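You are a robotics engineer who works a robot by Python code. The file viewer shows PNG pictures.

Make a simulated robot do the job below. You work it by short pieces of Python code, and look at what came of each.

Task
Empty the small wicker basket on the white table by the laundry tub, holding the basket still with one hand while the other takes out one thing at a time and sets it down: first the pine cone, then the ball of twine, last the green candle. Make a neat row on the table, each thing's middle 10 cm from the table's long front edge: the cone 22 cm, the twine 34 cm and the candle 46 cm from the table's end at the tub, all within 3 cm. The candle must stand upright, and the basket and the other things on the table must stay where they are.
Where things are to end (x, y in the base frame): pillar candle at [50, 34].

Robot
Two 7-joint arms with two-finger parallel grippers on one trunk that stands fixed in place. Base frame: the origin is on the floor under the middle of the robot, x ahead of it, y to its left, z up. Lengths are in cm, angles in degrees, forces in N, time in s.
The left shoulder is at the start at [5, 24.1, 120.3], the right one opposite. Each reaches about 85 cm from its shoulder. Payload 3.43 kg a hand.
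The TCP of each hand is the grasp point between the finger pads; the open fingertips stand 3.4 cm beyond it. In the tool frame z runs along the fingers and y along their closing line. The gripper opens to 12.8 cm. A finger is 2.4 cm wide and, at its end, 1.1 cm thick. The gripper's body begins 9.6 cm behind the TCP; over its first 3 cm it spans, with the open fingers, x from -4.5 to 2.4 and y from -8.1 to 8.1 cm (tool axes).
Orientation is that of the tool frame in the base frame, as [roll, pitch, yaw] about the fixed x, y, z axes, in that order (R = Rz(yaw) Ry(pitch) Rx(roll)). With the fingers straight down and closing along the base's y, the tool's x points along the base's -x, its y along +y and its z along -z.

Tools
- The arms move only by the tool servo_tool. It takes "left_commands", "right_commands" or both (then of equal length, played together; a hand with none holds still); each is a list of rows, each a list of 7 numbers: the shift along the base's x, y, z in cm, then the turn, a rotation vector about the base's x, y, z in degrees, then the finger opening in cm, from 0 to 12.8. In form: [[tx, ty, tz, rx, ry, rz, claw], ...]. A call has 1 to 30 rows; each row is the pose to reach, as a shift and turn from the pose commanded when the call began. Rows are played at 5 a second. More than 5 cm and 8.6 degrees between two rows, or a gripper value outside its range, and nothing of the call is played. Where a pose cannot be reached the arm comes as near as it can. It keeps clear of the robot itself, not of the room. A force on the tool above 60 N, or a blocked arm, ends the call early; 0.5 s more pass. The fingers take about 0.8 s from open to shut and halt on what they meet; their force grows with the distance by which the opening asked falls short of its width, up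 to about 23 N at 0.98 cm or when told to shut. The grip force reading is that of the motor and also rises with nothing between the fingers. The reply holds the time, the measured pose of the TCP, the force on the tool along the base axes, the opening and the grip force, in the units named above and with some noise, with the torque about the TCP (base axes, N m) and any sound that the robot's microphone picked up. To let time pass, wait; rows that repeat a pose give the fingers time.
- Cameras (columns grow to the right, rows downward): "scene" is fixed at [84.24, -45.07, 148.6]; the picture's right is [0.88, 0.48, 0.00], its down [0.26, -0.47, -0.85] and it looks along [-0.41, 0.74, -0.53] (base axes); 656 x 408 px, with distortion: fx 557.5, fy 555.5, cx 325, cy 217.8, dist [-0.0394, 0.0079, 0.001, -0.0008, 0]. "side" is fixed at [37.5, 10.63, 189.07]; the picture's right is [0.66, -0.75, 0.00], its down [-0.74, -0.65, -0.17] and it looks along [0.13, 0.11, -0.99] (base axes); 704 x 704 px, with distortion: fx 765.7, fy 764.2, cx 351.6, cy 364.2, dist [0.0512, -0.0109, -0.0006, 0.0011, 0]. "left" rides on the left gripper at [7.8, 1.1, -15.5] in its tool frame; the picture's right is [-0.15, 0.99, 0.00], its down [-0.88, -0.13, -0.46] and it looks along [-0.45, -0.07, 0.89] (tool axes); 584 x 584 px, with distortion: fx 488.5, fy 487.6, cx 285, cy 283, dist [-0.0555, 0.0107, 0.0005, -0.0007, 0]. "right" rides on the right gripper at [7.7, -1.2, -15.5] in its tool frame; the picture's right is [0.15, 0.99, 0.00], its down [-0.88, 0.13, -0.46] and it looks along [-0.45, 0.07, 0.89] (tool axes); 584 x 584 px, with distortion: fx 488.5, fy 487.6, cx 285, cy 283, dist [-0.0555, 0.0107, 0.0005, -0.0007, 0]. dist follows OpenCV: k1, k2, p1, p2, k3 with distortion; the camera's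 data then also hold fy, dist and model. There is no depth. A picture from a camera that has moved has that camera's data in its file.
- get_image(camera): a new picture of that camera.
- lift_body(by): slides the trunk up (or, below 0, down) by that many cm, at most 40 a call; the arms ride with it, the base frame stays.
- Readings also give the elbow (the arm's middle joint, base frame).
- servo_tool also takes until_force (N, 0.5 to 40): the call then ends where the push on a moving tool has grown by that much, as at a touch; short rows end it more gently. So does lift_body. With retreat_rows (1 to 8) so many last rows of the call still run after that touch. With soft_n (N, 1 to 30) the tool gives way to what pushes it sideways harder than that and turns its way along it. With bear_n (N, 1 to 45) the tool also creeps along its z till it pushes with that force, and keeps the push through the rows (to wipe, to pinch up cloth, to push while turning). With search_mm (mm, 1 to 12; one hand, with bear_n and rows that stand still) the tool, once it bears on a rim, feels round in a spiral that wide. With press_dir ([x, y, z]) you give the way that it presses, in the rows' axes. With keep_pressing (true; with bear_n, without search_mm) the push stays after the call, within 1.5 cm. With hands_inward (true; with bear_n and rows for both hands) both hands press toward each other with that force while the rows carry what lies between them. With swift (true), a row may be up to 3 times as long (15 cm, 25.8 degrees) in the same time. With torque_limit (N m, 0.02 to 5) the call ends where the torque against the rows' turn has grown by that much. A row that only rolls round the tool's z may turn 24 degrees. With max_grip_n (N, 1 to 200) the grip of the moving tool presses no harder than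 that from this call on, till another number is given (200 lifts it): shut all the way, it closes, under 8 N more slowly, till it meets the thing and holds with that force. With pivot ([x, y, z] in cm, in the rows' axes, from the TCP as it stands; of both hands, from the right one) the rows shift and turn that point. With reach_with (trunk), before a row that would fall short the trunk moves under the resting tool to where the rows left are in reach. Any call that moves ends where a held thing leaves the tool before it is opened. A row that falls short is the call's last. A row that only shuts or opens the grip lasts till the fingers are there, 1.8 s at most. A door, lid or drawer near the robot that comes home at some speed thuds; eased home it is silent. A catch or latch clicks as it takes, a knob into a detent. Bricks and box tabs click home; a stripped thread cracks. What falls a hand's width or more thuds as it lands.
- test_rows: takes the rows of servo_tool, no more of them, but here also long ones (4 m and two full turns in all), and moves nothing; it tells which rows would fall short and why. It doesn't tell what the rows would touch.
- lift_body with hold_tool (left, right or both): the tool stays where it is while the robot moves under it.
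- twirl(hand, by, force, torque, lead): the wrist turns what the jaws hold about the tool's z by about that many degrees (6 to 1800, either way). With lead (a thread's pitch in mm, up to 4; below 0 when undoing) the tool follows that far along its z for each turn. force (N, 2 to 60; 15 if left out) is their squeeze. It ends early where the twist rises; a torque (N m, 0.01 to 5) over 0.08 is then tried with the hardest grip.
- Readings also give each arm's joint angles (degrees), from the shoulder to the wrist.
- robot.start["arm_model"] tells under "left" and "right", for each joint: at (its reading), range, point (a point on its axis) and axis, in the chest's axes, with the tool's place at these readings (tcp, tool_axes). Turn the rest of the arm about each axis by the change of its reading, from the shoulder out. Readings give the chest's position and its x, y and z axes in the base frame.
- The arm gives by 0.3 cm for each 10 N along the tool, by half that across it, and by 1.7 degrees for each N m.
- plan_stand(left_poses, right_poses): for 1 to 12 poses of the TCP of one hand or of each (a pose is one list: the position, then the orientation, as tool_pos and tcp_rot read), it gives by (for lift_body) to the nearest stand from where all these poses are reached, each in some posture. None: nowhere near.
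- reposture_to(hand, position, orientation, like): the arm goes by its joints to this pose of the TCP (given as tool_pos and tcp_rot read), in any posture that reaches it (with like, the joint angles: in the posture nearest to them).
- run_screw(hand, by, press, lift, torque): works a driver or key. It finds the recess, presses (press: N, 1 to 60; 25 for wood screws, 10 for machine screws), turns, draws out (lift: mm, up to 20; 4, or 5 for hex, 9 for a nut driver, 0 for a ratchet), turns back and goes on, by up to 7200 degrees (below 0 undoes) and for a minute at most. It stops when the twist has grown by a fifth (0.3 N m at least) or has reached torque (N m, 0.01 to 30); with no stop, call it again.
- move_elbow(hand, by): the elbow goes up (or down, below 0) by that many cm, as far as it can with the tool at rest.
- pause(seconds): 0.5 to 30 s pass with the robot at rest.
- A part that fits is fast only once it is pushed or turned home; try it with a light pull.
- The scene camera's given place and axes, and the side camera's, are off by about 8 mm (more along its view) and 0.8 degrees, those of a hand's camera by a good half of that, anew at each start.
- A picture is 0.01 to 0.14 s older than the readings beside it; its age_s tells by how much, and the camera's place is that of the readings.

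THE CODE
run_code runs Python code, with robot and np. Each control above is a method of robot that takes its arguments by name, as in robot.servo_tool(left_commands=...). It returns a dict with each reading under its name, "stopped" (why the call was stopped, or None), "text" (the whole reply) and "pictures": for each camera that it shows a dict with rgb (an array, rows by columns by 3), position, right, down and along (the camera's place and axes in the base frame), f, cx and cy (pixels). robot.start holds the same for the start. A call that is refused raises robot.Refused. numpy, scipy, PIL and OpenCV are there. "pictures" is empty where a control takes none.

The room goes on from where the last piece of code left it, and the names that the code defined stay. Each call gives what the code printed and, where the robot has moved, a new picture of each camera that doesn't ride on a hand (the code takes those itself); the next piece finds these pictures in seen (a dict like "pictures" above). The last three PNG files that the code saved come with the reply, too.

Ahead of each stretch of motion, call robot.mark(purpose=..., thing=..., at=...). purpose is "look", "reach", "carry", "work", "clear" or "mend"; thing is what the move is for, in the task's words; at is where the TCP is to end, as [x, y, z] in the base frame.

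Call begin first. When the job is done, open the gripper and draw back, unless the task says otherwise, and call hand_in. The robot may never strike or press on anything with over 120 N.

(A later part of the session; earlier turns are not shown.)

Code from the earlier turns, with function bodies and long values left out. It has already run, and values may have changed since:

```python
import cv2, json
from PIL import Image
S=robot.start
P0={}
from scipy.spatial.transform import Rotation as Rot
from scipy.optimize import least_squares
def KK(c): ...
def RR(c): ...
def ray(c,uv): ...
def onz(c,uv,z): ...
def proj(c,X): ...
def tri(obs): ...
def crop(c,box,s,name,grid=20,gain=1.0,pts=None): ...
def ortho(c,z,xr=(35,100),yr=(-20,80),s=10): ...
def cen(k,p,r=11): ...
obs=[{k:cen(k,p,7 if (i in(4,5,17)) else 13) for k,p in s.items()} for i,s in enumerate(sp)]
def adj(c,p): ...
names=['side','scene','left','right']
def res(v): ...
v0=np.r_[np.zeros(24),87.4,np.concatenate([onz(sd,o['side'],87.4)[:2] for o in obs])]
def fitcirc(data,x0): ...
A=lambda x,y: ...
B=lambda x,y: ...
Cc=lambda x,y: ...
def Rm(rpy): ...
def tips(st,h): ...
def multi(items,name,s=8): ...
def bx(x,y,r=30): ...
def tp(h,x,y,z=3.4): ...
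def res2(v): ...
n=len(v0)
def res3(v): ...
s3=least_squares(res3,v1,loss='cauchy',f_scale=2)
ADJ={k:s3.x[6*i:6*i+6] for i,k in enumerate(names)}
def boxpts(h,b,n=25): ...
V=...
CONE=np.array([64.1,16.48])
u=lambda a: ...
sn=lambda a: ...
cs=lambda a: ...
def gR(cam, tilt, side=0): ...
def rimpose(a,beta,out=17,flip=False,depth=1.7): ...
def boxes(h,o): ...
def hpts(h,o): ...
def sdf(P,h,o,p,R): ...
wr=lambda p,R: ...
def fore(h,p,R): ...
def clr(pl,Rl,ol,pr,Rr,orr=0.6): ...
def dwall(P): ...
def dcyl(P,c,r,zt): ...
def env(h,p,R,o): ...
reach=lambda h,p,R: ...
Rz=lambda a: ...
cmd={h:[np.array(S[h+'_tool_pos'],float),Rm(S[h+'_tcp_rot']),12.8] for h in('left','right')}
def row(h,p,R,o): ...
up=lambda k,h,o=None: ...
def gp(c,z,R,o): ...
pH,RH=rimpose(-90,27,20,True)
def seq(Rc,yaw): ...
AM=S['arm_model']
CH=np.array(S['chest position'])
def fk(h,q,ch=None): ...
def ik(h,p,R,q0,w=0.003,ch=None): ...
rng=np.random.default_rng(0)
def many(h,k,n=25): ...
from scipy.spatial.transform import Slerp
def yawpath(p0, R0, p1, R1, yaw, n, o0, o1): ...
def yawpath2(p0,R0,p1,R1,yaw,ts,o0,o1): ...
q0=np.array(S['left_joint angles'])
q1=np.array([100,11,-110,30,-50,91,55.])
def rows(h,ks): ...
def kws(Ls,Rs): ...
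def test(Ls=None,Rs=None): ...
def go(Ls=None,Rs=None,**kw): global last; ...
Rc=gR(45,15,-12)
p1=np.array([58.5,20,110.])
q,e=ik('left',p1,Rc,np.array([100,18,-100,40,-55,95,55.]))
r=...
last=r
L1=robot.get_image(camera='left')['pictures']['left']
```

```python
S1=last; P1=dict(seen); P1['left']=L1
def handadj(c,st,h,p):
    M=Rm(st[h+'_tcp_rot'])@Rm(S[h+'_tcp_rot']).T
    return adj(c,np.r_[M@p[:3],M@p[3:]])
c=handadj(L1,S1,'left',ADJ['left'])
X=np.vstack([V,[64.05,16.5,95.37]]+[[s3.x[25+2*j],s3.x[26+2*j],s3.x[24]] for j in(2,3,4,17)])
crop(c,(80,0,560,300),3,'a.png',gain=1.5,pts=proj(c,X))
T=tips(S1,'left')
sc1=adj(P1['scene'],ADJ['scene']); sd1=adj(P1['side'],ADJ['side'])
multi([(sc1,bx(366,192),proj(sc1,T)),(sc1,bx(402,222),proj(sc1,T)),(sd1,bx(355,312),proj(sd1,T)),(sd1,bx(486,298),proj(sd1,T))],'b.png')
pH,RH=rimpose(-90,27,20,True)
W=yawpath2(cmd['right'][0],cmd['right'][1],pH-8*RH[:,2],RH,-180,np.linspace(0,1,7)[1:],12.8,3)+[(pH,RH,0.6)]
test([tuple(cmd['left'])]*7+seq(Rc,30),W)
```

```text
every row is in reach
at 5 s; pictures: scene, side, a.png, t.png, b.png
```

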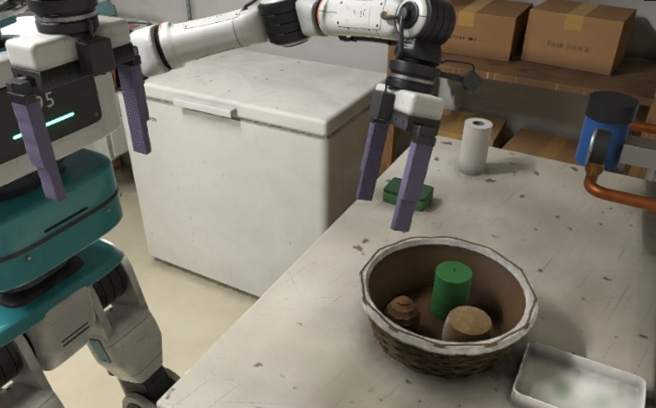

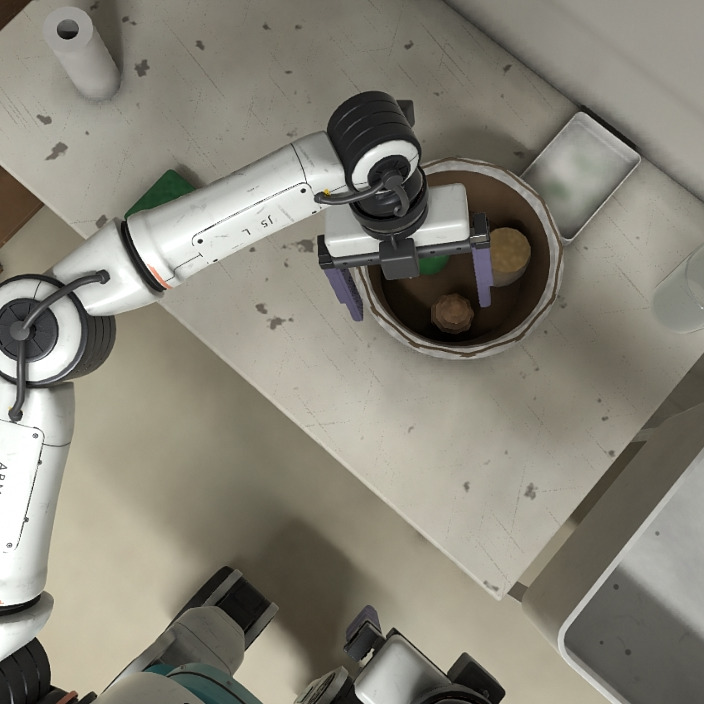

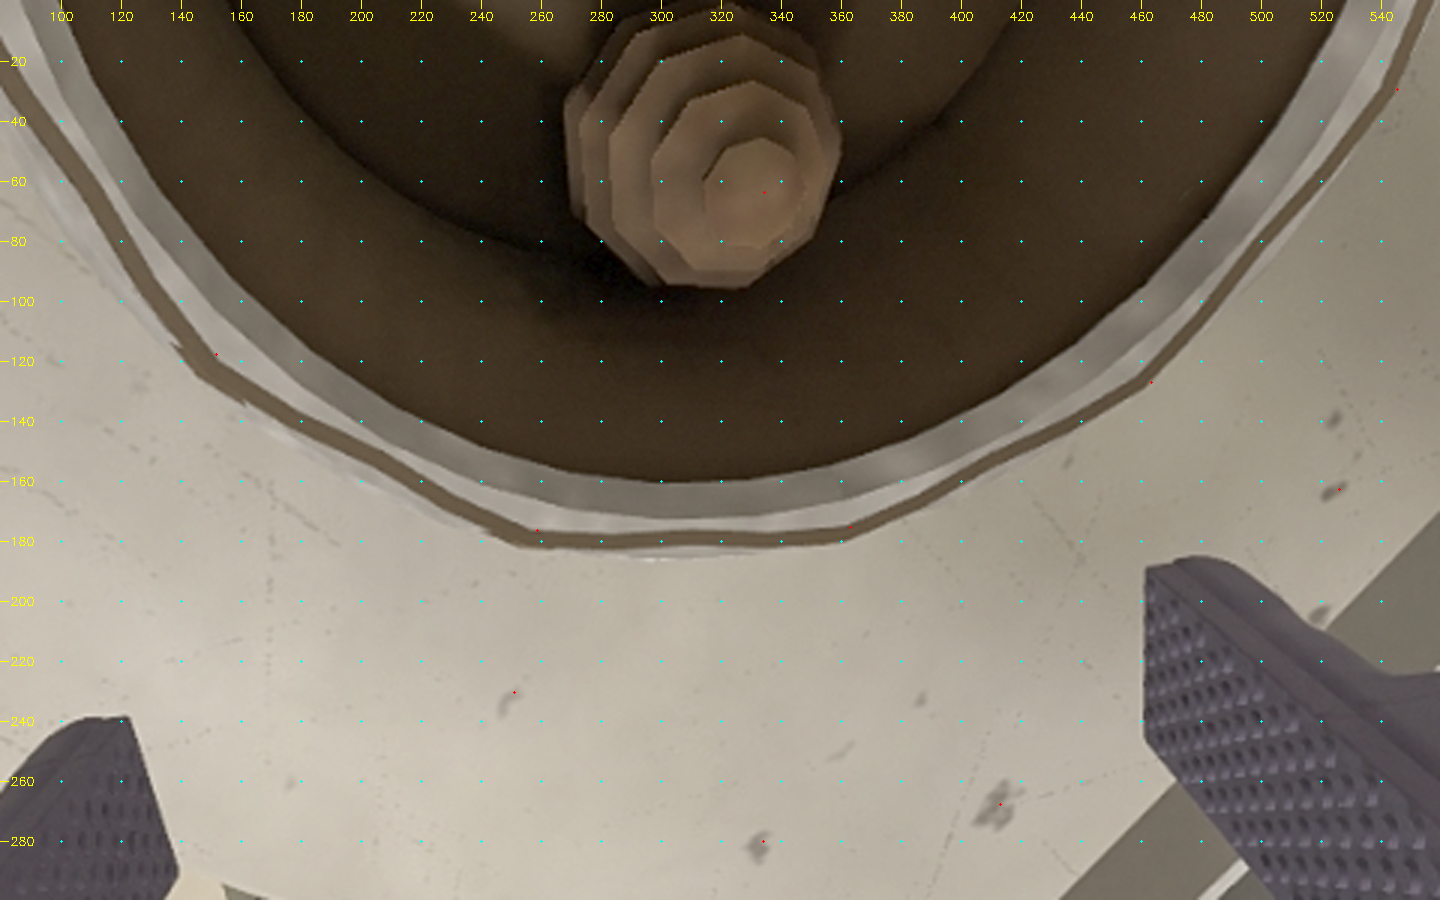

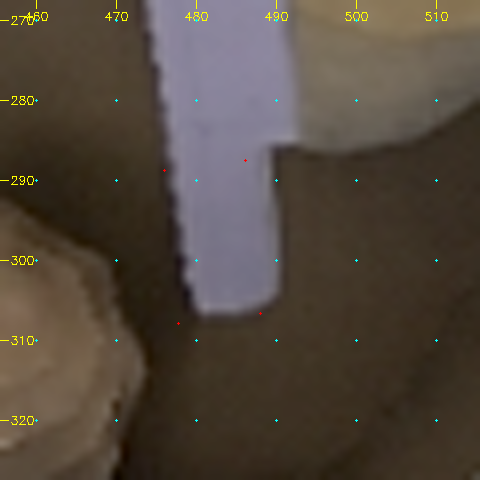

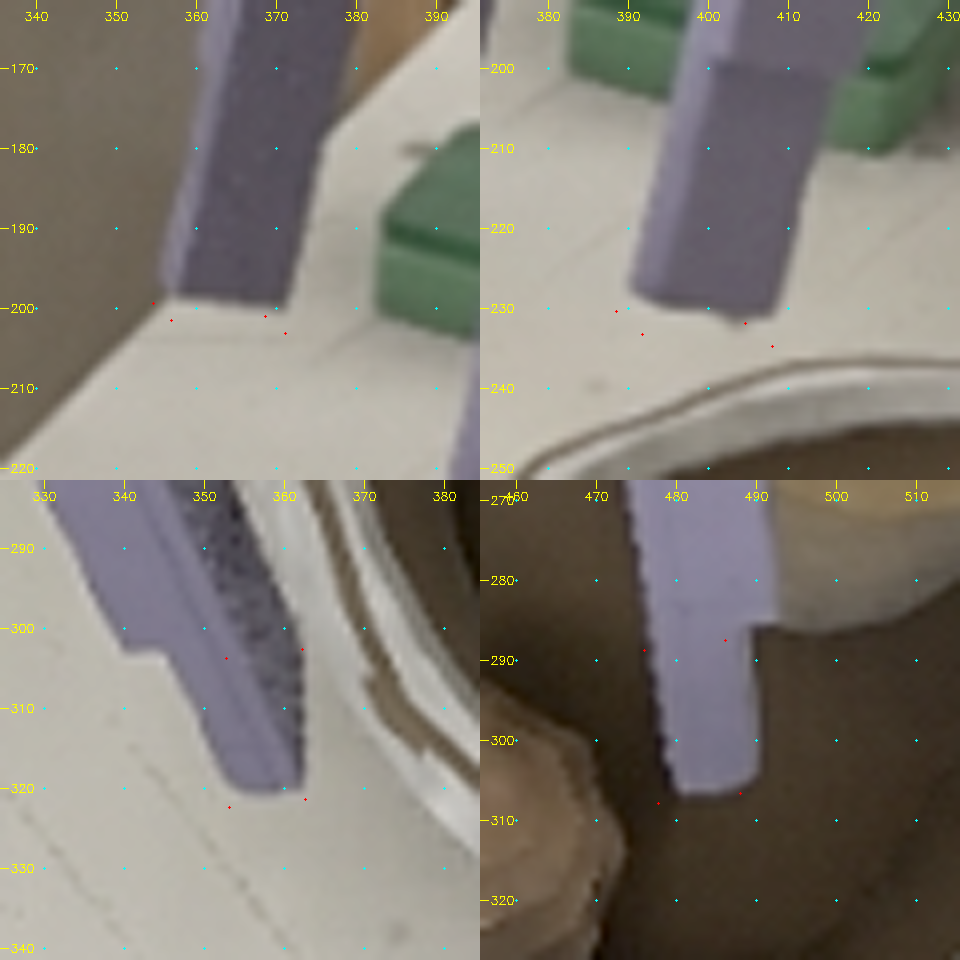

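```python
obs[1].pop('right',None)
def tp1(x,y,z=3.4): return np.array(S1['left_tool_pos'])+Rm(S1['left_tcp_rot'])@np.array([x,y,z])
T=tips(S1,'left')
def res4(v):
    C={k:adj(P0[k],v[6*i:6*i+6]) for i,k in enumerate(names)}
    c=handadj(L1,S1,'left',v[12:18]); dz=v[n]; r=[res3(v)]
    for j,uv in[(2,(332.3,282)),(3,(411,269)),(4,(249,234)),(17,(524.3,163.3))]: r.append(proj(c,[v[25+2*j],v[26+2*j],v[24]])[0]-uv)
    for j,uv in[(0,(333,63)),(1,(254,179)),(2,(149,121))]: r.append((proj(c,v[n+1+3*j:n+4+3*j])[0]-uv)/2)
    for k,x,y,uv in[('side',-1.2,-6.4,(362.5,320.3)),('side',-1.2,6.4,(479.7,306.8)),('scene',-1.2,-6.4,(357.3,198.8)),('scene',1.2,-6.4,(371.3,200.2)),('scene',-1.2,6.4,(390,227.7))]:
        r.append(proj(C[k],tp1(x,y,3.4-dz))[0]-uv)
    return np.concatenate(r)
n=len(v0)
s4=least_squares(res4,s3.x,loss='cauchy',f_scale=2)
print(s4.x[:24].reshape(4,6).round(2),s4.x[24],s4.x[n:].round(2),s4.fun[-24:].round(1))
C={k:adj(P0[k],s4.x[6*i:6*i+6]) for i,k in enumerate(names)}
ADJ={k:s4.x[6*i:6*i+6] for i,k in enumerate(names)}
ZT=s4.x[24]; ZR=s4.x[n+6::3].mean()
V=np.array([onz(C['side'],A(*p),ZR) for p in [(510,860),(300,820),(135,680),(68,485),(108,285),(245,138),(445,75),(645,110),(808,240),(885,430),(852,635),(718,795)]])
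BC=V.mean(0)[:2]; print(BC,ZR,np.linalg.norm(V-V.mean(0),axis=1).mean())
ca=fitcirc({'side':[A(375,298),A(289,380),A(464,385),A(380,467)],'scene':[B(540,205),B(454,255),B(637,270),B(555,317)]},[68,24,96,3])[0]
tw=fitcirc({'side':[A(665,349),A(572,435),A(763,440),A(670,531)],'scene':[B(615,428),B(516,485),B(735,520),B(640,576)]},[74,16,95,3])[0]
CA,TW,CONE=ca[:2],tw[:2],s4.x[n+1:n+3]; print(ca,tw,CONE)
assert np.linalg.norm(BC-[69.17,20.48])<0.7 and abs(ZR-97)<0.8
pH,RH=rimpose(-90,27,20,True,depth=2.0)
ease=lambda m:(lambda v:np.cumsum(v)/v.sum())(np.minimum(1,np.minimum(np.arange(1,m+1),np.arange(m,0,-1))/3))
W=yawpath2(cmd['right'][0],cmd['right'][1],pH-6.5*RH[:,2],RH,-180,ease(29),12.8,3.6)
print(min(clr(cmd['left'][0],cmd['left'][1],12.8,k[0],k[1],round(k[2])) for k in W), np.min([env('right',k[0],k[1],round(k[2])) for k in W],0))
robot.mark(purpose='reach',thing='wicker basket',at=pH.tolist())
go(None,W)
S2=last;R2=robot.get_image(camera='right')['pictures']['right']
c=handadj(R2,S2,'right',ADJ['right'])
crop(c,(0,0,584,584),2,'a.png',grid=50,gain=1.3,pts=proj(c,np.vstack([V,ca[:3],tw[:3],s4.x[n+1:n+4]])))
```

```text
[[ 0.22  0.3   0.3  -0.03 -0.    0.01]
 [-0.15  0.55  0.62  0.11 -0.17 -0.15]
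 [ 0.86 -0.36 -1.11 -0.2   0.48 -0.36]
 [ 0.13 -0.   -0.39  0.92 -0.14  0.22]] 88.29574953520046 [ 0.3  63.98 16.54 95.13 59.92 11.5  97.02 56.69 17.19 96.91 56.67 23.8  97.03] [-0.  -0.7  0.4 -0.2  0.1 -1.8 -0.1  0.2 -0.5  0.5 53.5 -0.8 53.5 27.9  0.4 -0.7 -0.8 -0.8  0.7 -0.1  0.9  0.2  0.  -0.5]
[69.06149847 20.52709579] 96.98769389708296 12.82171017270271
[69.   24.51 96.73  2.78] [74.04 16.5  95.52  3.03] [63.98312114 16.53847283]
4.799491187867405 [ 3.5  7.1  8.6 12.8 10.2]
stopped: None
t: 10.8
left_tool_pos: [58.57, 20.11, 110.01]
left_tcp_rot: [167.6, 14.7, 42.0]
left_ft_force: [0.3, -0.3, 0.4]
left_torque: [0.01, 0.0, 0.0]
left_opening: 12.79
left_gripper_force: 0.1
left_joint angles: [106.3, 30.5, -98.3, 55.2, -60.3, 92.0, 69.7]
left_elbow: [31.61, 38.23, 127.62]
right_tool_pos: [65.37, 5.85, 103.56]
right_tcp_rot: [-158.0, -25.1, -10.1]
right_ft_force: [-0.2, -0.2, -0.3]
right_torque: [0.0, -0.01, -0.03]
right_opening: 3.6
right_gripper_force: 0.1
right_joint angles: [103.1, 3.5, -107.8, 60.2, -83.7, 51.7, 64.0]
right_elbow: [35.29, -24.29, 126.74]
right joints allow a turn about the tool's z of: [110.0, -230.0]
trunk travel left (down, up): [-37.4, 2.7]
chest position: [-0.06, 0.09, 120.32]
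chest axes: [[1.0, 0.0, 0.0], [0.0, 1.0, 0.0], [0.0, 0.0, 1.0]]
at 11 s; pictures: scene, side, a.png
```

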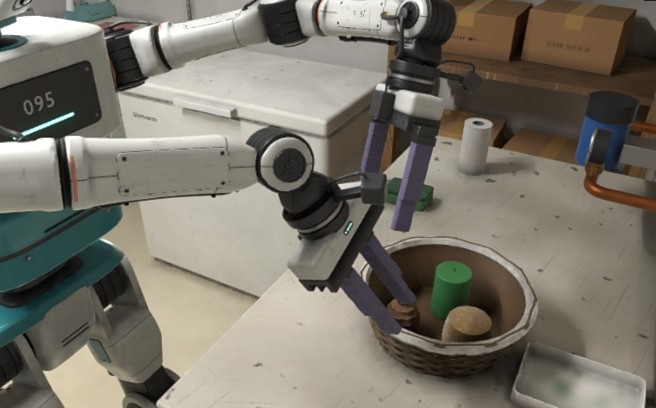

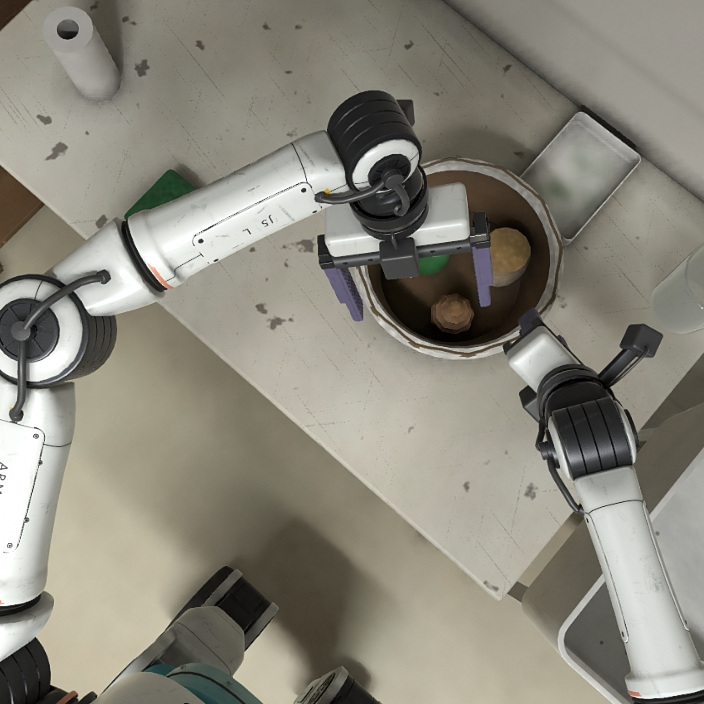

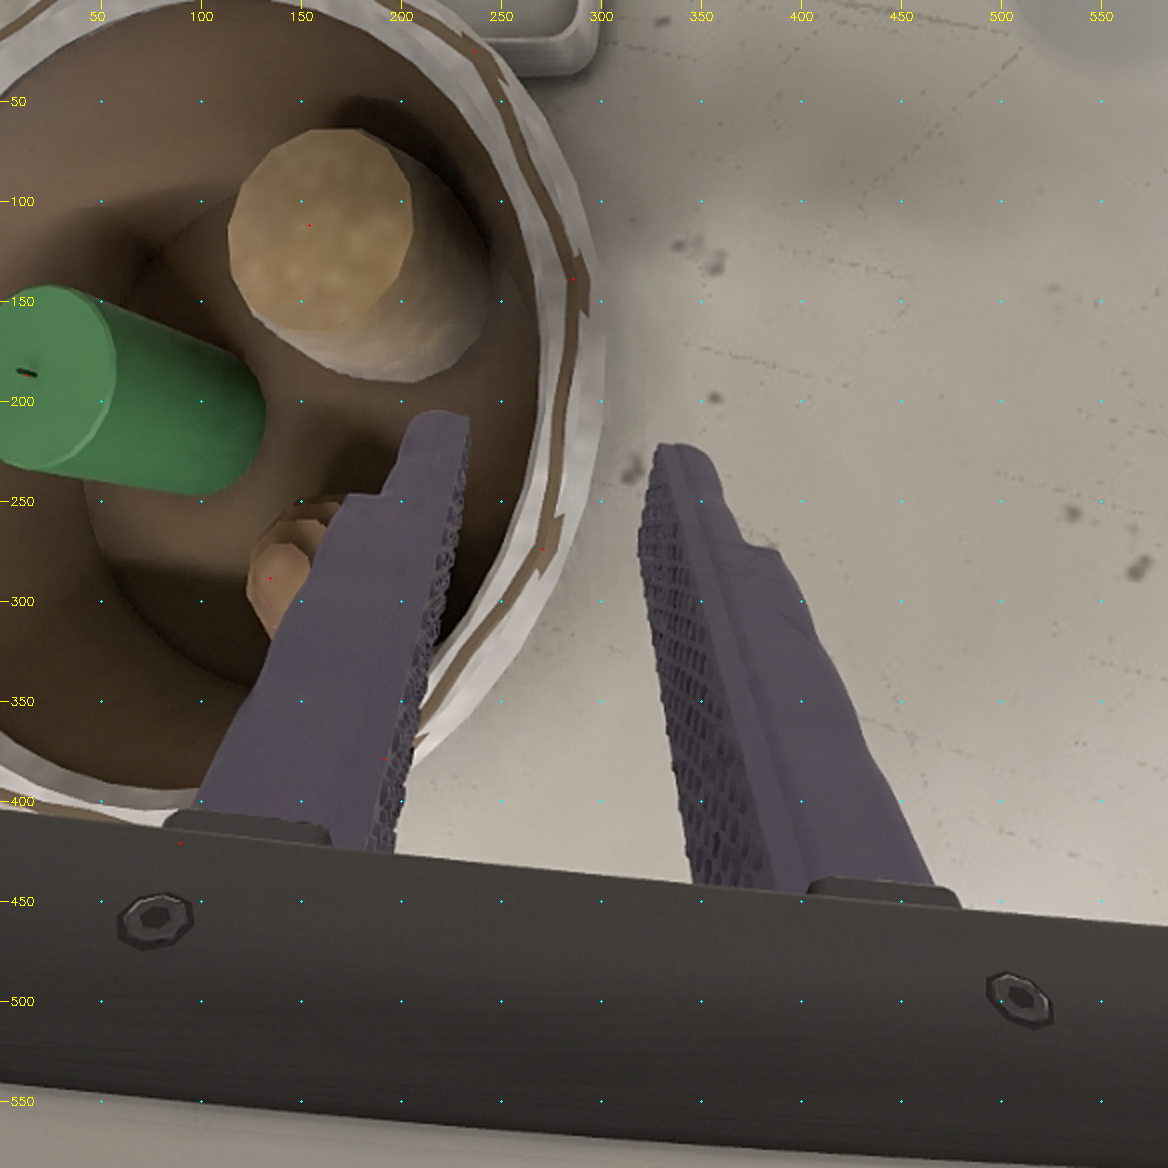

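```python
def lin(k0,k1,ts):
    sl=Slerp([0,1],Rot.from_matrix([k0[1],k1[1]]))
    return [(k0[0]+(k1[0]-k0[0])*t,sl(min(t,1)).as_matrix(),k0[2]+(k1[2]-k0[2])*t) for t in ts]
pH,RH=rimpose(-90,27,18,True,depth=2.1)
robot.mark(purpose='reach',thing='wicker basket',at=pH.tolist())
go(None,lin(cmd['right'],(pH,RH,3.0),ease(7))+[(pH,RH,3.0),(pH,RH,0)],max_grip_n=10)
S3=last;R3=robot.get_image(camera='right')['pictures']['right']
c=handadj(R3,S3,'right',ADJ['right'])
crop(c,(0,0,584,584),2,'a.png',grid=50,gain=1.3,pts=proj(c,np.vstack([V,ca[:3],tw[:3],s4.x[n+1:n+4]])))
```

```text
stopped: None
t: 13.7
left_tool_pos: [58.57, 20.11, 110.01]
left_tcp_rot: [167.6, 14.7, 42.0]
left_ft_force: [-0.4, 0.2, -0.7]
left_mean force: [-0.09, -0.01, -0.07]
left_torque: [-0.01, 0.01, 0.02]
left_opening: 12.79
left_gripper_force: 0.0
left_joint angles: [106.3, 30.5, -98.3, 55.2, -60.3, 92.0, 69.6]
left_elbow: [31.61, 38.23, 127.62]
right_tool_pos: [68.33, 7.81, 97.83]
right_tcp_rot: [-160.0, -25.7, -8.9]
right_ft_force: [-0.7, -0.6, -0.5]
right_mean force: [0.23, -0.46, 0.01]
right_torque: [-0.02, -0.02, 0.11]
right_opening: 2.06
right_gripper_force: 9.7
right_joint angles: [94.2, -6.4, -107.9, 41.6, -83.4, 50.2, 54.5]
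right_elbow: [35.56, -18.93, 122.04]
right joints allow a turn about the tool's z of: [120.0, -220.0]
trunk travel left (down, up): [-37.4, 2.7]
chest position: [-0.06, 0.08, 120.32]
chest axes: [[1.0, 0.0, 0.0], [0.0, 1.0, 0.0001], [0.0, -0.0001, 1.0]]
at 14 s; pictures: scene, side, a.png
```

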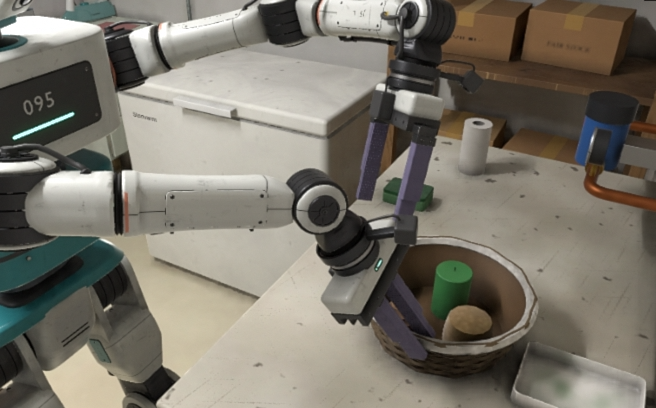

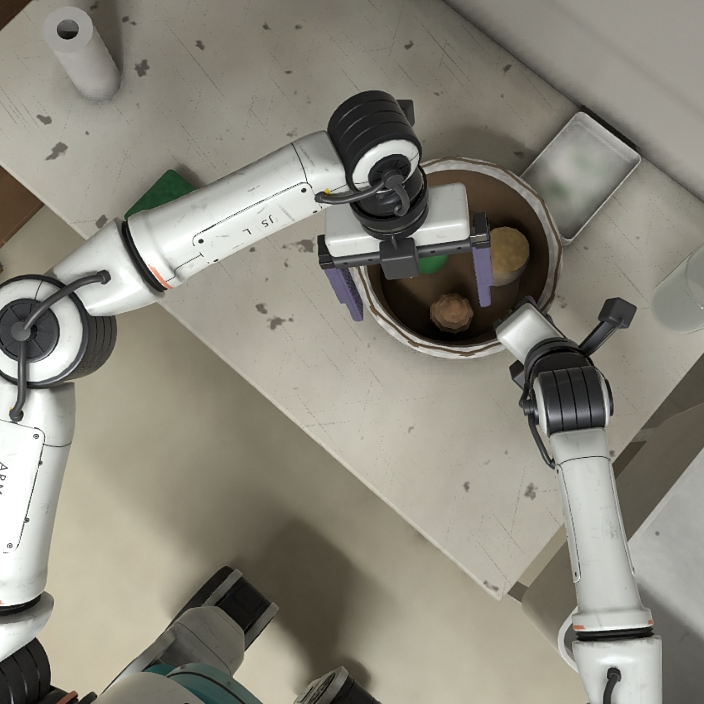

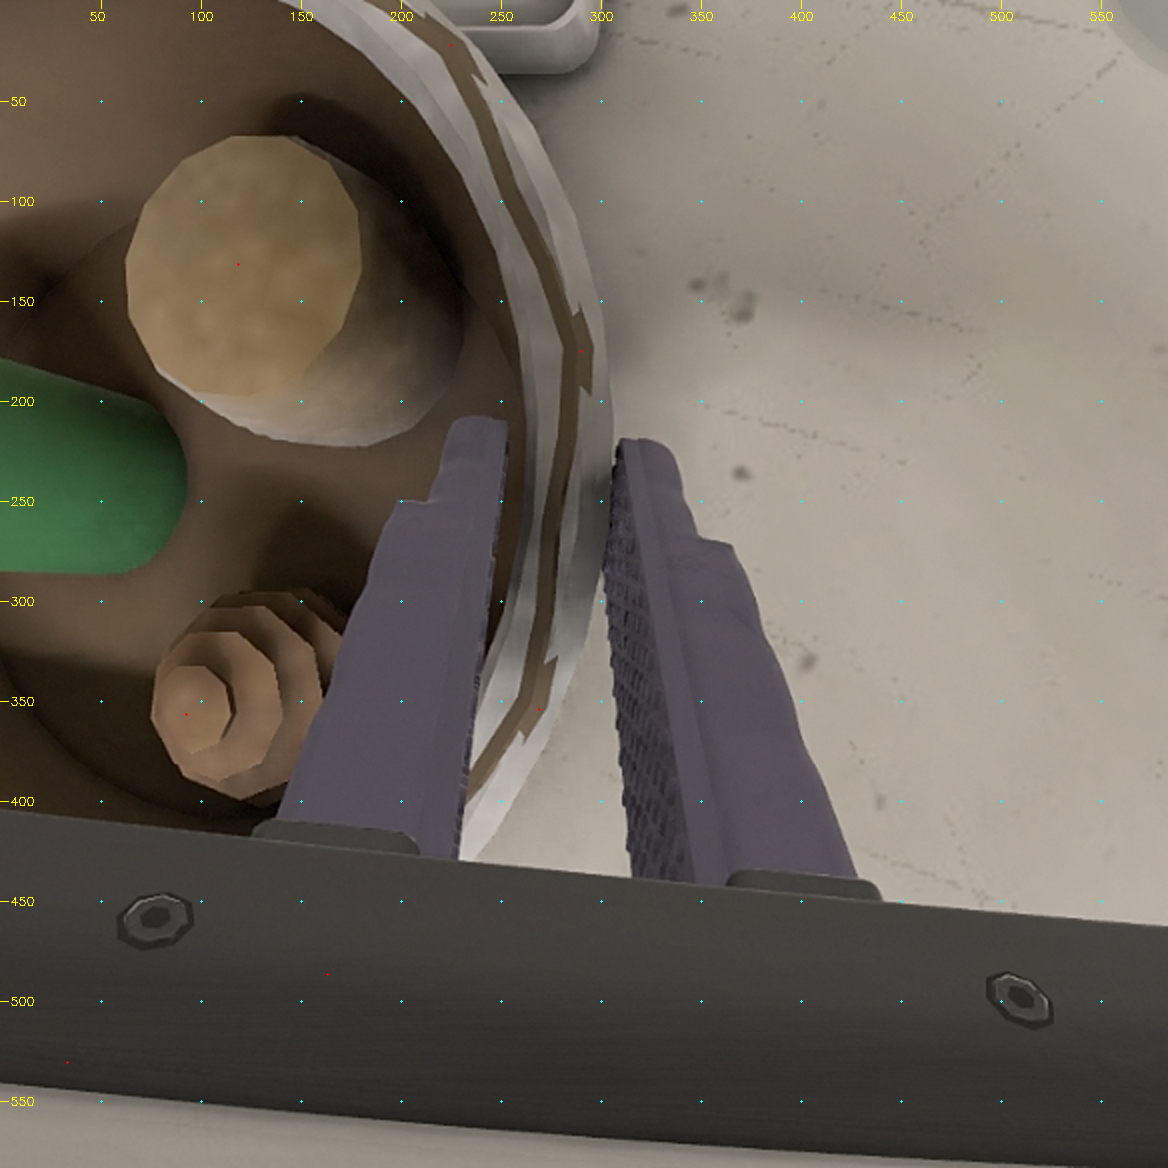

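```python
P3=dict(seen)
cl=handadj(L1,S1,'left',ADJ['left']); cr=handadj(R3,S3,'right',ADJ['right'])
sd3=adj(P3['side'],ADJ['side']); sc3=adj(P3['scene'],ADJ['scene'])
circ=lambda c,z,r,m=40:np.array([[c[0]+r*cs(a),c[1]+r*sn(a),z] for a in np.linspace(0,360,m,endpoint=False)])
X=np.vstack([circ(CONE,z,r) for z,r in[(90.3,2.7),(91.4,2.7),(92.6,2.35),(93.8,1.7)]])
def tile(items,name,sz=480):
    ims=[]
    for c,cen_,r,X in items:
        x,y=proj(c,cen_)[0]; s=sz/(2*r)
        M=np.array([[s,0,sz/2-s*x],[0,s,sz/2-s*y]]); a=cv2.warpAffine((255*(c['rgb']/255.)**.6).astype(np.uint8),M,(sz,sz),flags=cv2.INTER_CUBIC)
        for p in proj(c,X): cv2.circle(a,tuple(int(round(v)) for v in M@np.r_[p,1]),1,(0,255,255),-1)
        ims.append(a)
    Image.fromarray(np.vstack([np.hstack(ims[i:i+2]) for i in range(0,len(ims),2)])).save(name)
cc=np.r_[CONE,92]
tile([(C['left'],cc,40,X),(C['scene'],cc,35,X),(sd3,cc,35,X),(cr,cc,85,X)],'a.png')
X=np.vstack([circ(TW,95.5,3.03),circ(TW,92.2,3.4),circ(BC,88.9,9.35,120),circ(BC,95.7,11.4,120)]);cc=np.r_[TW,92]
tile([(handadj(R2,S2,'right',ADJ['right']),cc,130,X),(sc3,cc,70,X),(sd3,cc,70,X),(cr,cc,140,X)],'b.png')
def dwall(P):
    r=np.linalg.norm(P[:,:2]-BC,axis=1); q=np.c_[r-10.2,P[:,2]-88.7]; e=np.array([2.15,7.5]); t=np.clip(q@e/(e@e),0,1)
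    return np.linalg.norm(q-np.outer(t,e),axis=1)-0.9
for cam,tilt,side in[(45,15,-12),(40,12,-12),(35,10,-12),(38,10,-10),(30,8,-12)]:
    Rl=gR(cam,tilt,side); pl=np.r_[CONE,91.6]-2.3*Rl[:,2]
    print(cam,tilt,side,'reach',round(reach('left',pl,Rl),1),env('left',pl,Rl,7.2),[round(float(clr(pl+[0,0,h],Rl,7.2,pH,RH,2.1)),1) for h in(0,5,10)])
```

```text
45 15 -12 reach 60.2 [0.2 0.2 2.2 4.  0.5] [2.7, 2.1, 2.6]
40 12 -12 reach 59.9 [0.4 0.3 2.7 3.9 0.5] [2.7, 2.2, 2.4]
35 10 -12 reach 59.7 [0.7 0.3 3.1 3.6 0.6] [2.6, 2.2, 2.2]
38 10 -10 reach 59.9 [0.6 0.4 2.9 3.9 0.7] [2.6, 2.1, 2.3]
30 8 -12 reach 59.6 [0.5 0.3 3.6 3.4 0.6] [2.5, 2.2, 2.0]
at 14 s; pictures: a.png, b.png
```

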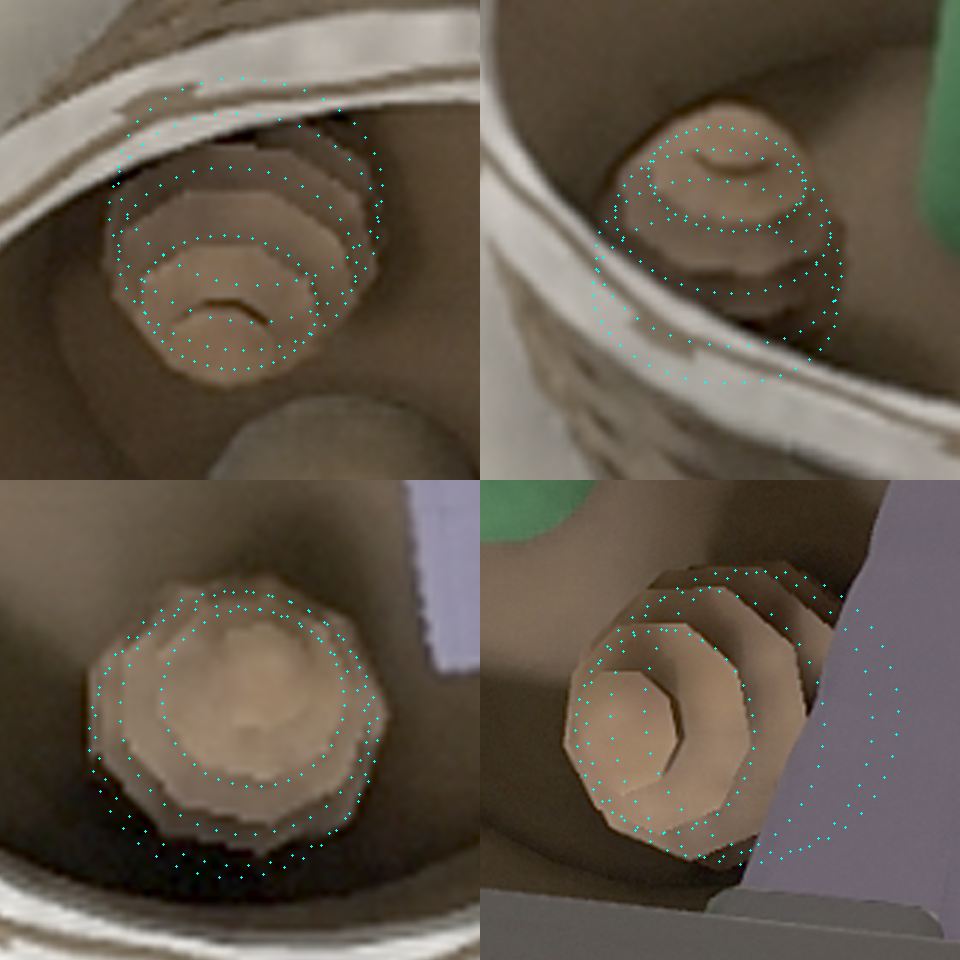

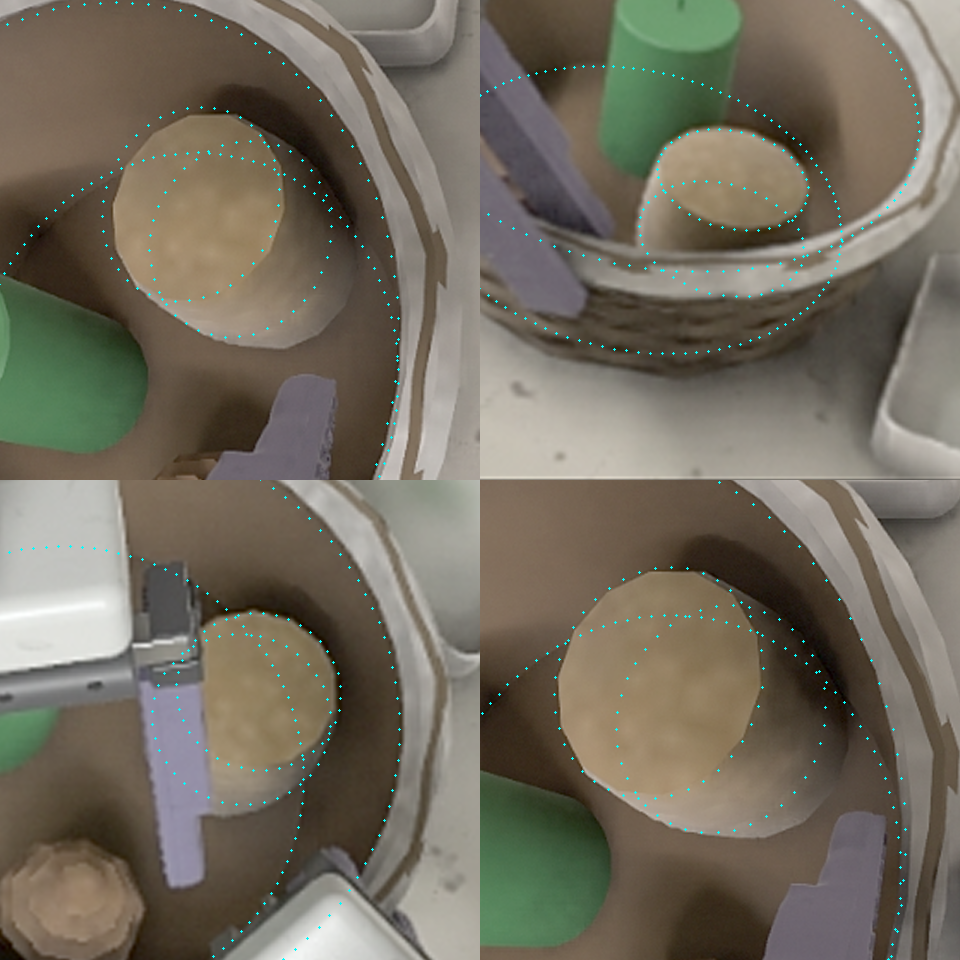

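```python
CONE=np.array([64.03,16.63]); TW=np.array([74.08,16.58]); CA=np.array([69.02,24.6]); BC=BC+[0.02,0.1]
def spline(ks,m=None,step=3.2,ang=7.0,rad=3.0):
    # rounded polyline through key poses, eased at both ends
    P=np.array([k[0] for k in ks]); Rr=Rot.from_matrix([k[1] for k in ks]); Oo=np.array([k[2] for k in ks])
    d=np.maximum(np.linalg.norm(np.diff(P,axis=0),axis=1),np.degrees((Rr[1:]*Rr[:-1].inv()).magnitude())*step/ang)
    s=np.r_[0,np.cumsum(d)]; m=m or int(np.ceil(s[-1]/step))+2; sl=Slerp(s,Rr); out=[]
    for t in ease(m)*s[-1]:
        t=min(t,s[-1]); w=min(rad,t,s[-1]-t); tt=np.linspace(t-w,t+w,15)
        out.append((np.array([np.interp(tt,s,P[:,i]).mean() for i in range(3)]),sl(t).as_matrix(),float(np.interp(t,s,Oo))))
    return out
def check(W):
    print(len(W),'hands',round(min(clr(k[0],k[1],round(k[2],1),cmd['right'][0],cmd['right'][1],2.1) for k in W),1),'wall,cone,twine,candle,floor',np.min([env('left',k[0],k[1],round(k[2],1)) for k in W],0),'reach',round(max(reach('left',k[0],k[1]) for k in W),1))
Rc=gR(37,11,-11); pc=np.r_[CONE,91.6]-2.1*Rc[:,2]
pre=pc-6*Rc[:,2]
W=spline([tuple(cmd['left']),(pc-10.5*Rc[:,2],Rc,7.2),(pre,Rc,7.2)],step=2.2)
check(W); W2=lin((pre,Rc,7.2),(pc,Rc,7.2),np.linspace(0,1,7)[1:]); check(W2); test(W+W2)
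robot.mark(purpose='reach',thing='pine cone',at=pc.tolist())
go(W)
def look(h,X,name='a.png'):
    r=robot.get_image(camera=h); c=handadj(r['pictures'][h],last,h,ADJ[h])
    crop(c,(0,0,584,584),2,name,grid=50,gain=1.5,pts=proj(c,X)); return c
c=look('left',np.vstack([circ(CONE,91.7,2.7),np.r_[CONE,95.13]]+[pc+Rc@np.array([x,y,3.4]) for x in(-1.2,1.2) for y in(-4.7,-3.6,3.6,4.7)]))
```

```text
8 hands 1.9 wall,cone,twine,candle,floor [2.5 1.4 3.1 3.7 6.2] reach 60.5
6 hands 2.6 wall,cone,twine,candle,floor [0.6 0.2 2.9 3.7 0.4] reach 60.3
every row is in reach
stopped: None
t: 15.7
left_tool_pos: [64.32, 18.75, 99.52]
left_tcp_rot: [168.7, 10.7, 34.8]
left_ft_force: [0.3, 0.3, 0.3]
left_torque: [0.0, 0.04, -0.03]
left_opening: 7.17
left_gripper_force: 0.1
left_joint angles: [94.0, 13.8, -99.8, 26.4, -64.8, 88.4, 47.9]
left_elbow: [35.25, 29.86, 122.22]
right_tool_pos: [68.31, 7.81, 97.83]
right_tcp_rot: [-159.9, -25.7, -8.8]
right_ft_force: [-0.1, -0.2, -0.1]
right_torque: [-0.03, 0.02, 0.09]
right_opening: 2.05
right_gripper_force: 9.2
right_joint angles: [94.2, -6.3, -107.9, 41.7, -83.4, 50.1, 54.4]
right_elbow: [35.56, -18.93, 122.04]
left joints allow a turn about the tool's z of: [220.0, -120.0]
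trunk travel left (down, up): [-37.4, 2.7]
chest position: [-0.06, 0.09, 120.32]
chest axes: [[1.0, 0.0, 0.0], [0.0, 1.0, 0.0], [0.0, 0.0, 1.0]]
at 16 s; pictures: scene, side, a.png
```

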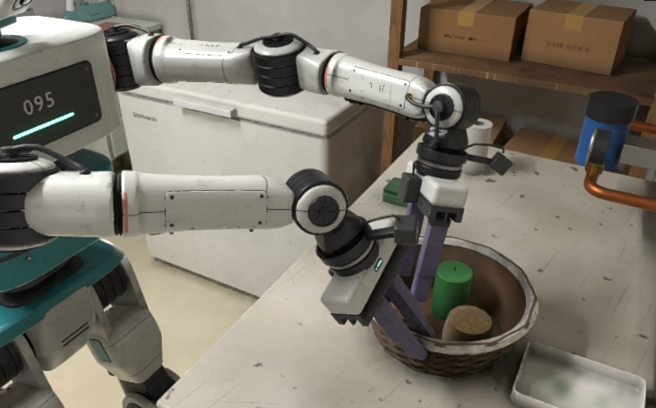

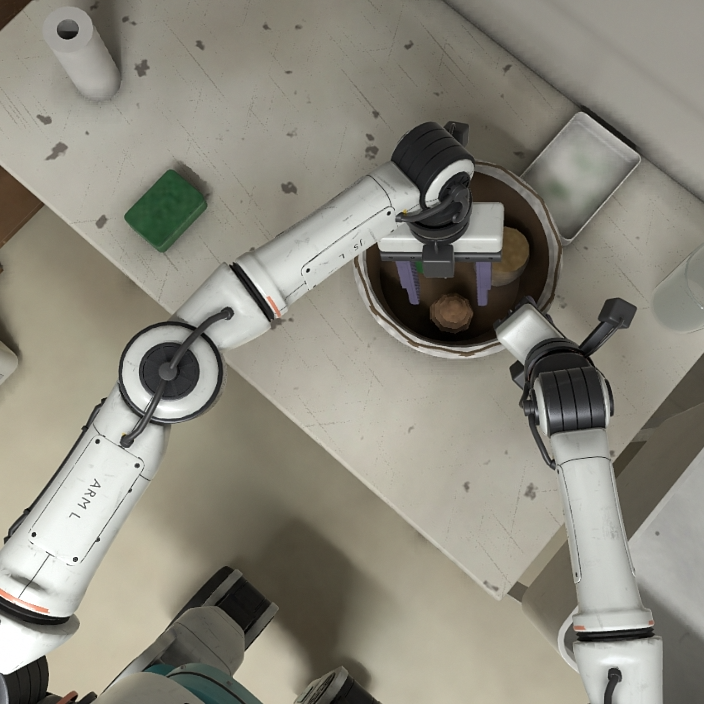

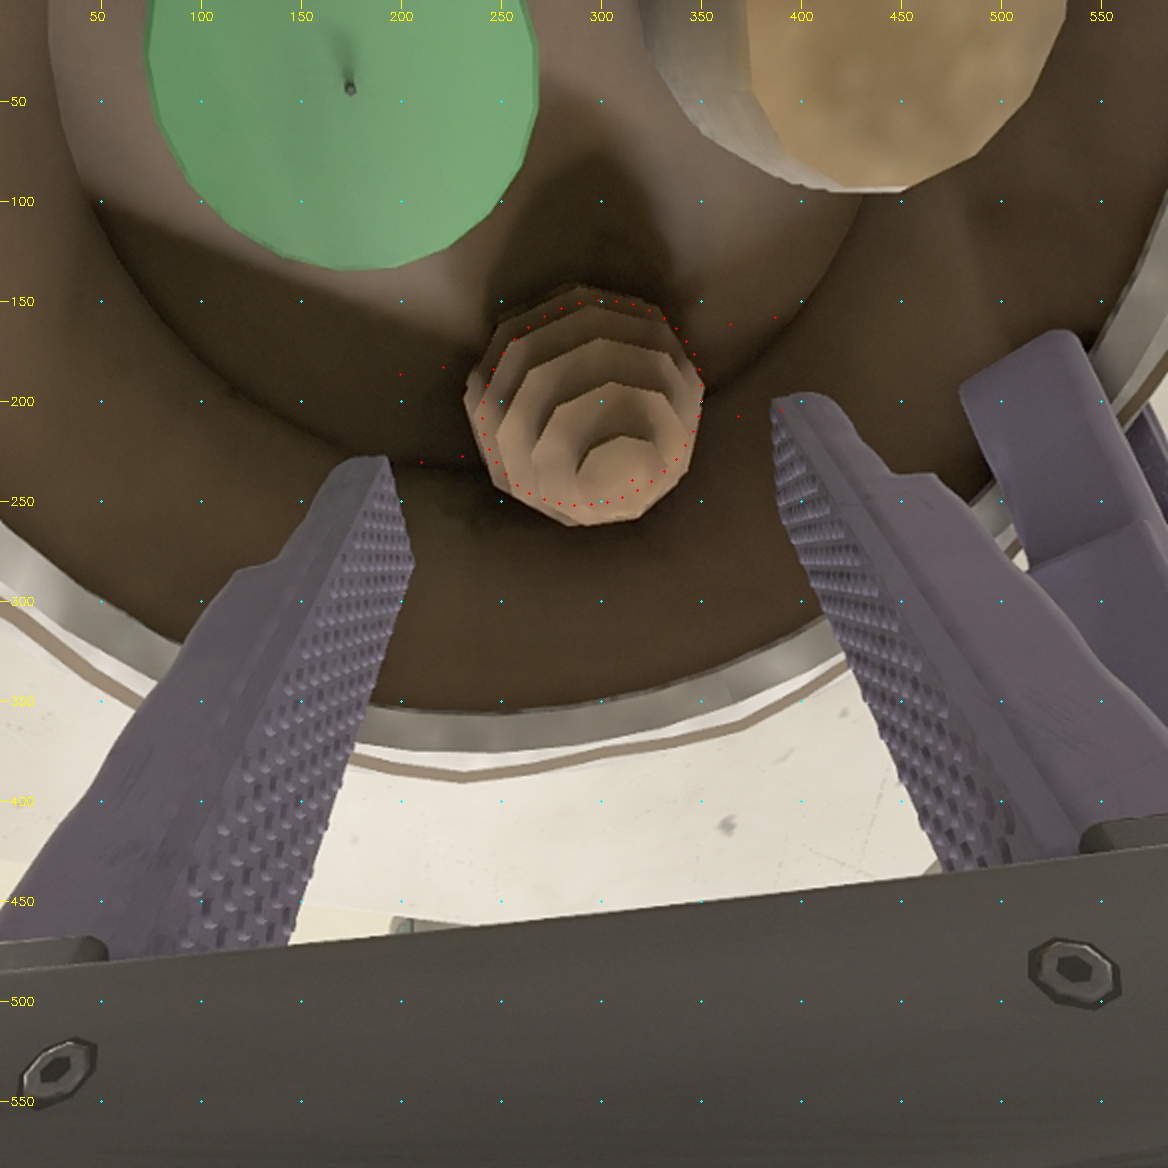

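```python
pc=pc-0.12*Rc[:,1]+0.1*Rc[:,0]
robot.mark(purpose='reach',thing='pine cone',at=pc.tolist())
r=go(lin(cmd['left'],(pc,Rc,7.2),ease(6)),until_force=5)
if not r['stopped']:
    go([(pc,Rc,0)],max_grip_n=10)
c=look('left',np.vstack([circ(CONE,91.7,2.7),np.r_[CONE,95.13]]))
c=look('right',np.vstack([circ(CONE,91.7,2.7),np.r_[CONE,95.13]]),'b.png')
```

```text
stopped: None
t: 18.5
left_tool_pos: [64.14, 17.46, 93.68]
left_tcp_rot: [168.7, 10.7, 34.8]
left_ft_force: [-0.4, -0.1, 0.3]
left_torque: [0.05, 0.02, 0.0]
left_opening: 7.17
left_gripper_force: 0.0
left_joint angles: [88.7, 13.3, -100.1, 28.4, -65.8, 82.3, 48.7]
left_elbow: [35.44, 29.13, 119.36]
right_tool_pos: [68.32, 7.81, 97.83]
right_tcp_rot: [-159.8, -25.7, -8.7]
right_ft_force: [-0.9, -0.2, -0.5]
right_torque: [0.0, -0.01, 0.17]
right_opening: 2.05
right_gripper_force: 8.6
right_joint angles: [94.2, -6.3, -107.9, 41.7, -83.4, 50.1, 54.4]
right_elbow: [35.56, -18.93, 122.04]
left joints allow a turn about the tool's z of: [220.0, -120.0]
trunk travel left (down, up): [-37.4, 2.7]
chest position: [-0.06, 0.09, 120.32]
chest axes: [[1.0, 0.0, 0.0], [0.0, 1.0, 0.0], [0.0, 0.0, 1.0]]
stopped: None
t: 19.9
left_tool_pos: [64.13, 17.42, 93.68]
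left_tcp_rot: [168.7, 10.7, 34.8]
left_ft_force: [-0.3, 0.0, -0.1]
left_mean force: [0.07, -0.17, 0.13]
left_torque: [-0.02, 0.0, -0.03]
left_opening: 5.67
left_gripper_force: 8.3
left_joint angles: [88.7, 13.3, -100.1, 28.5, -65.8, 82.3, 48.8]
left_elbow: [35.66, 29.41, 119.01]
right_tool_pos: [68.32, 7.81, 97.83]
right_tcp_rot: [-159.8, -25.6, -8.8]
right_ft_force: [-0.8, 0.3, 0.4]
right_mean force: [-0.74, -0.36, 0.27]
right_torque: [-0.04, -0.01, 0.17]
right_opening: 2.05
right_gripper_force: 8.4
right_joint angles: [94.2, -6.3, -107.9, 41.6, -83.4, 50.1, 54.4]
right_elbow: [35.56, -18.93, 122.04]
left joints allow a turn about the tool's z of: [220.0, -120.0]
trunk travel left (down, up): [-37.4, 2.7]
chest position: [-0.06, 0.09, 120.32]
chest axes: [[1.0, 0.0, 0.0], [0.0, 1.0, 0.0], [0.0, 0.0, 1.0]]
at 20 s; pictures: scene, side, a.png, b.png
```

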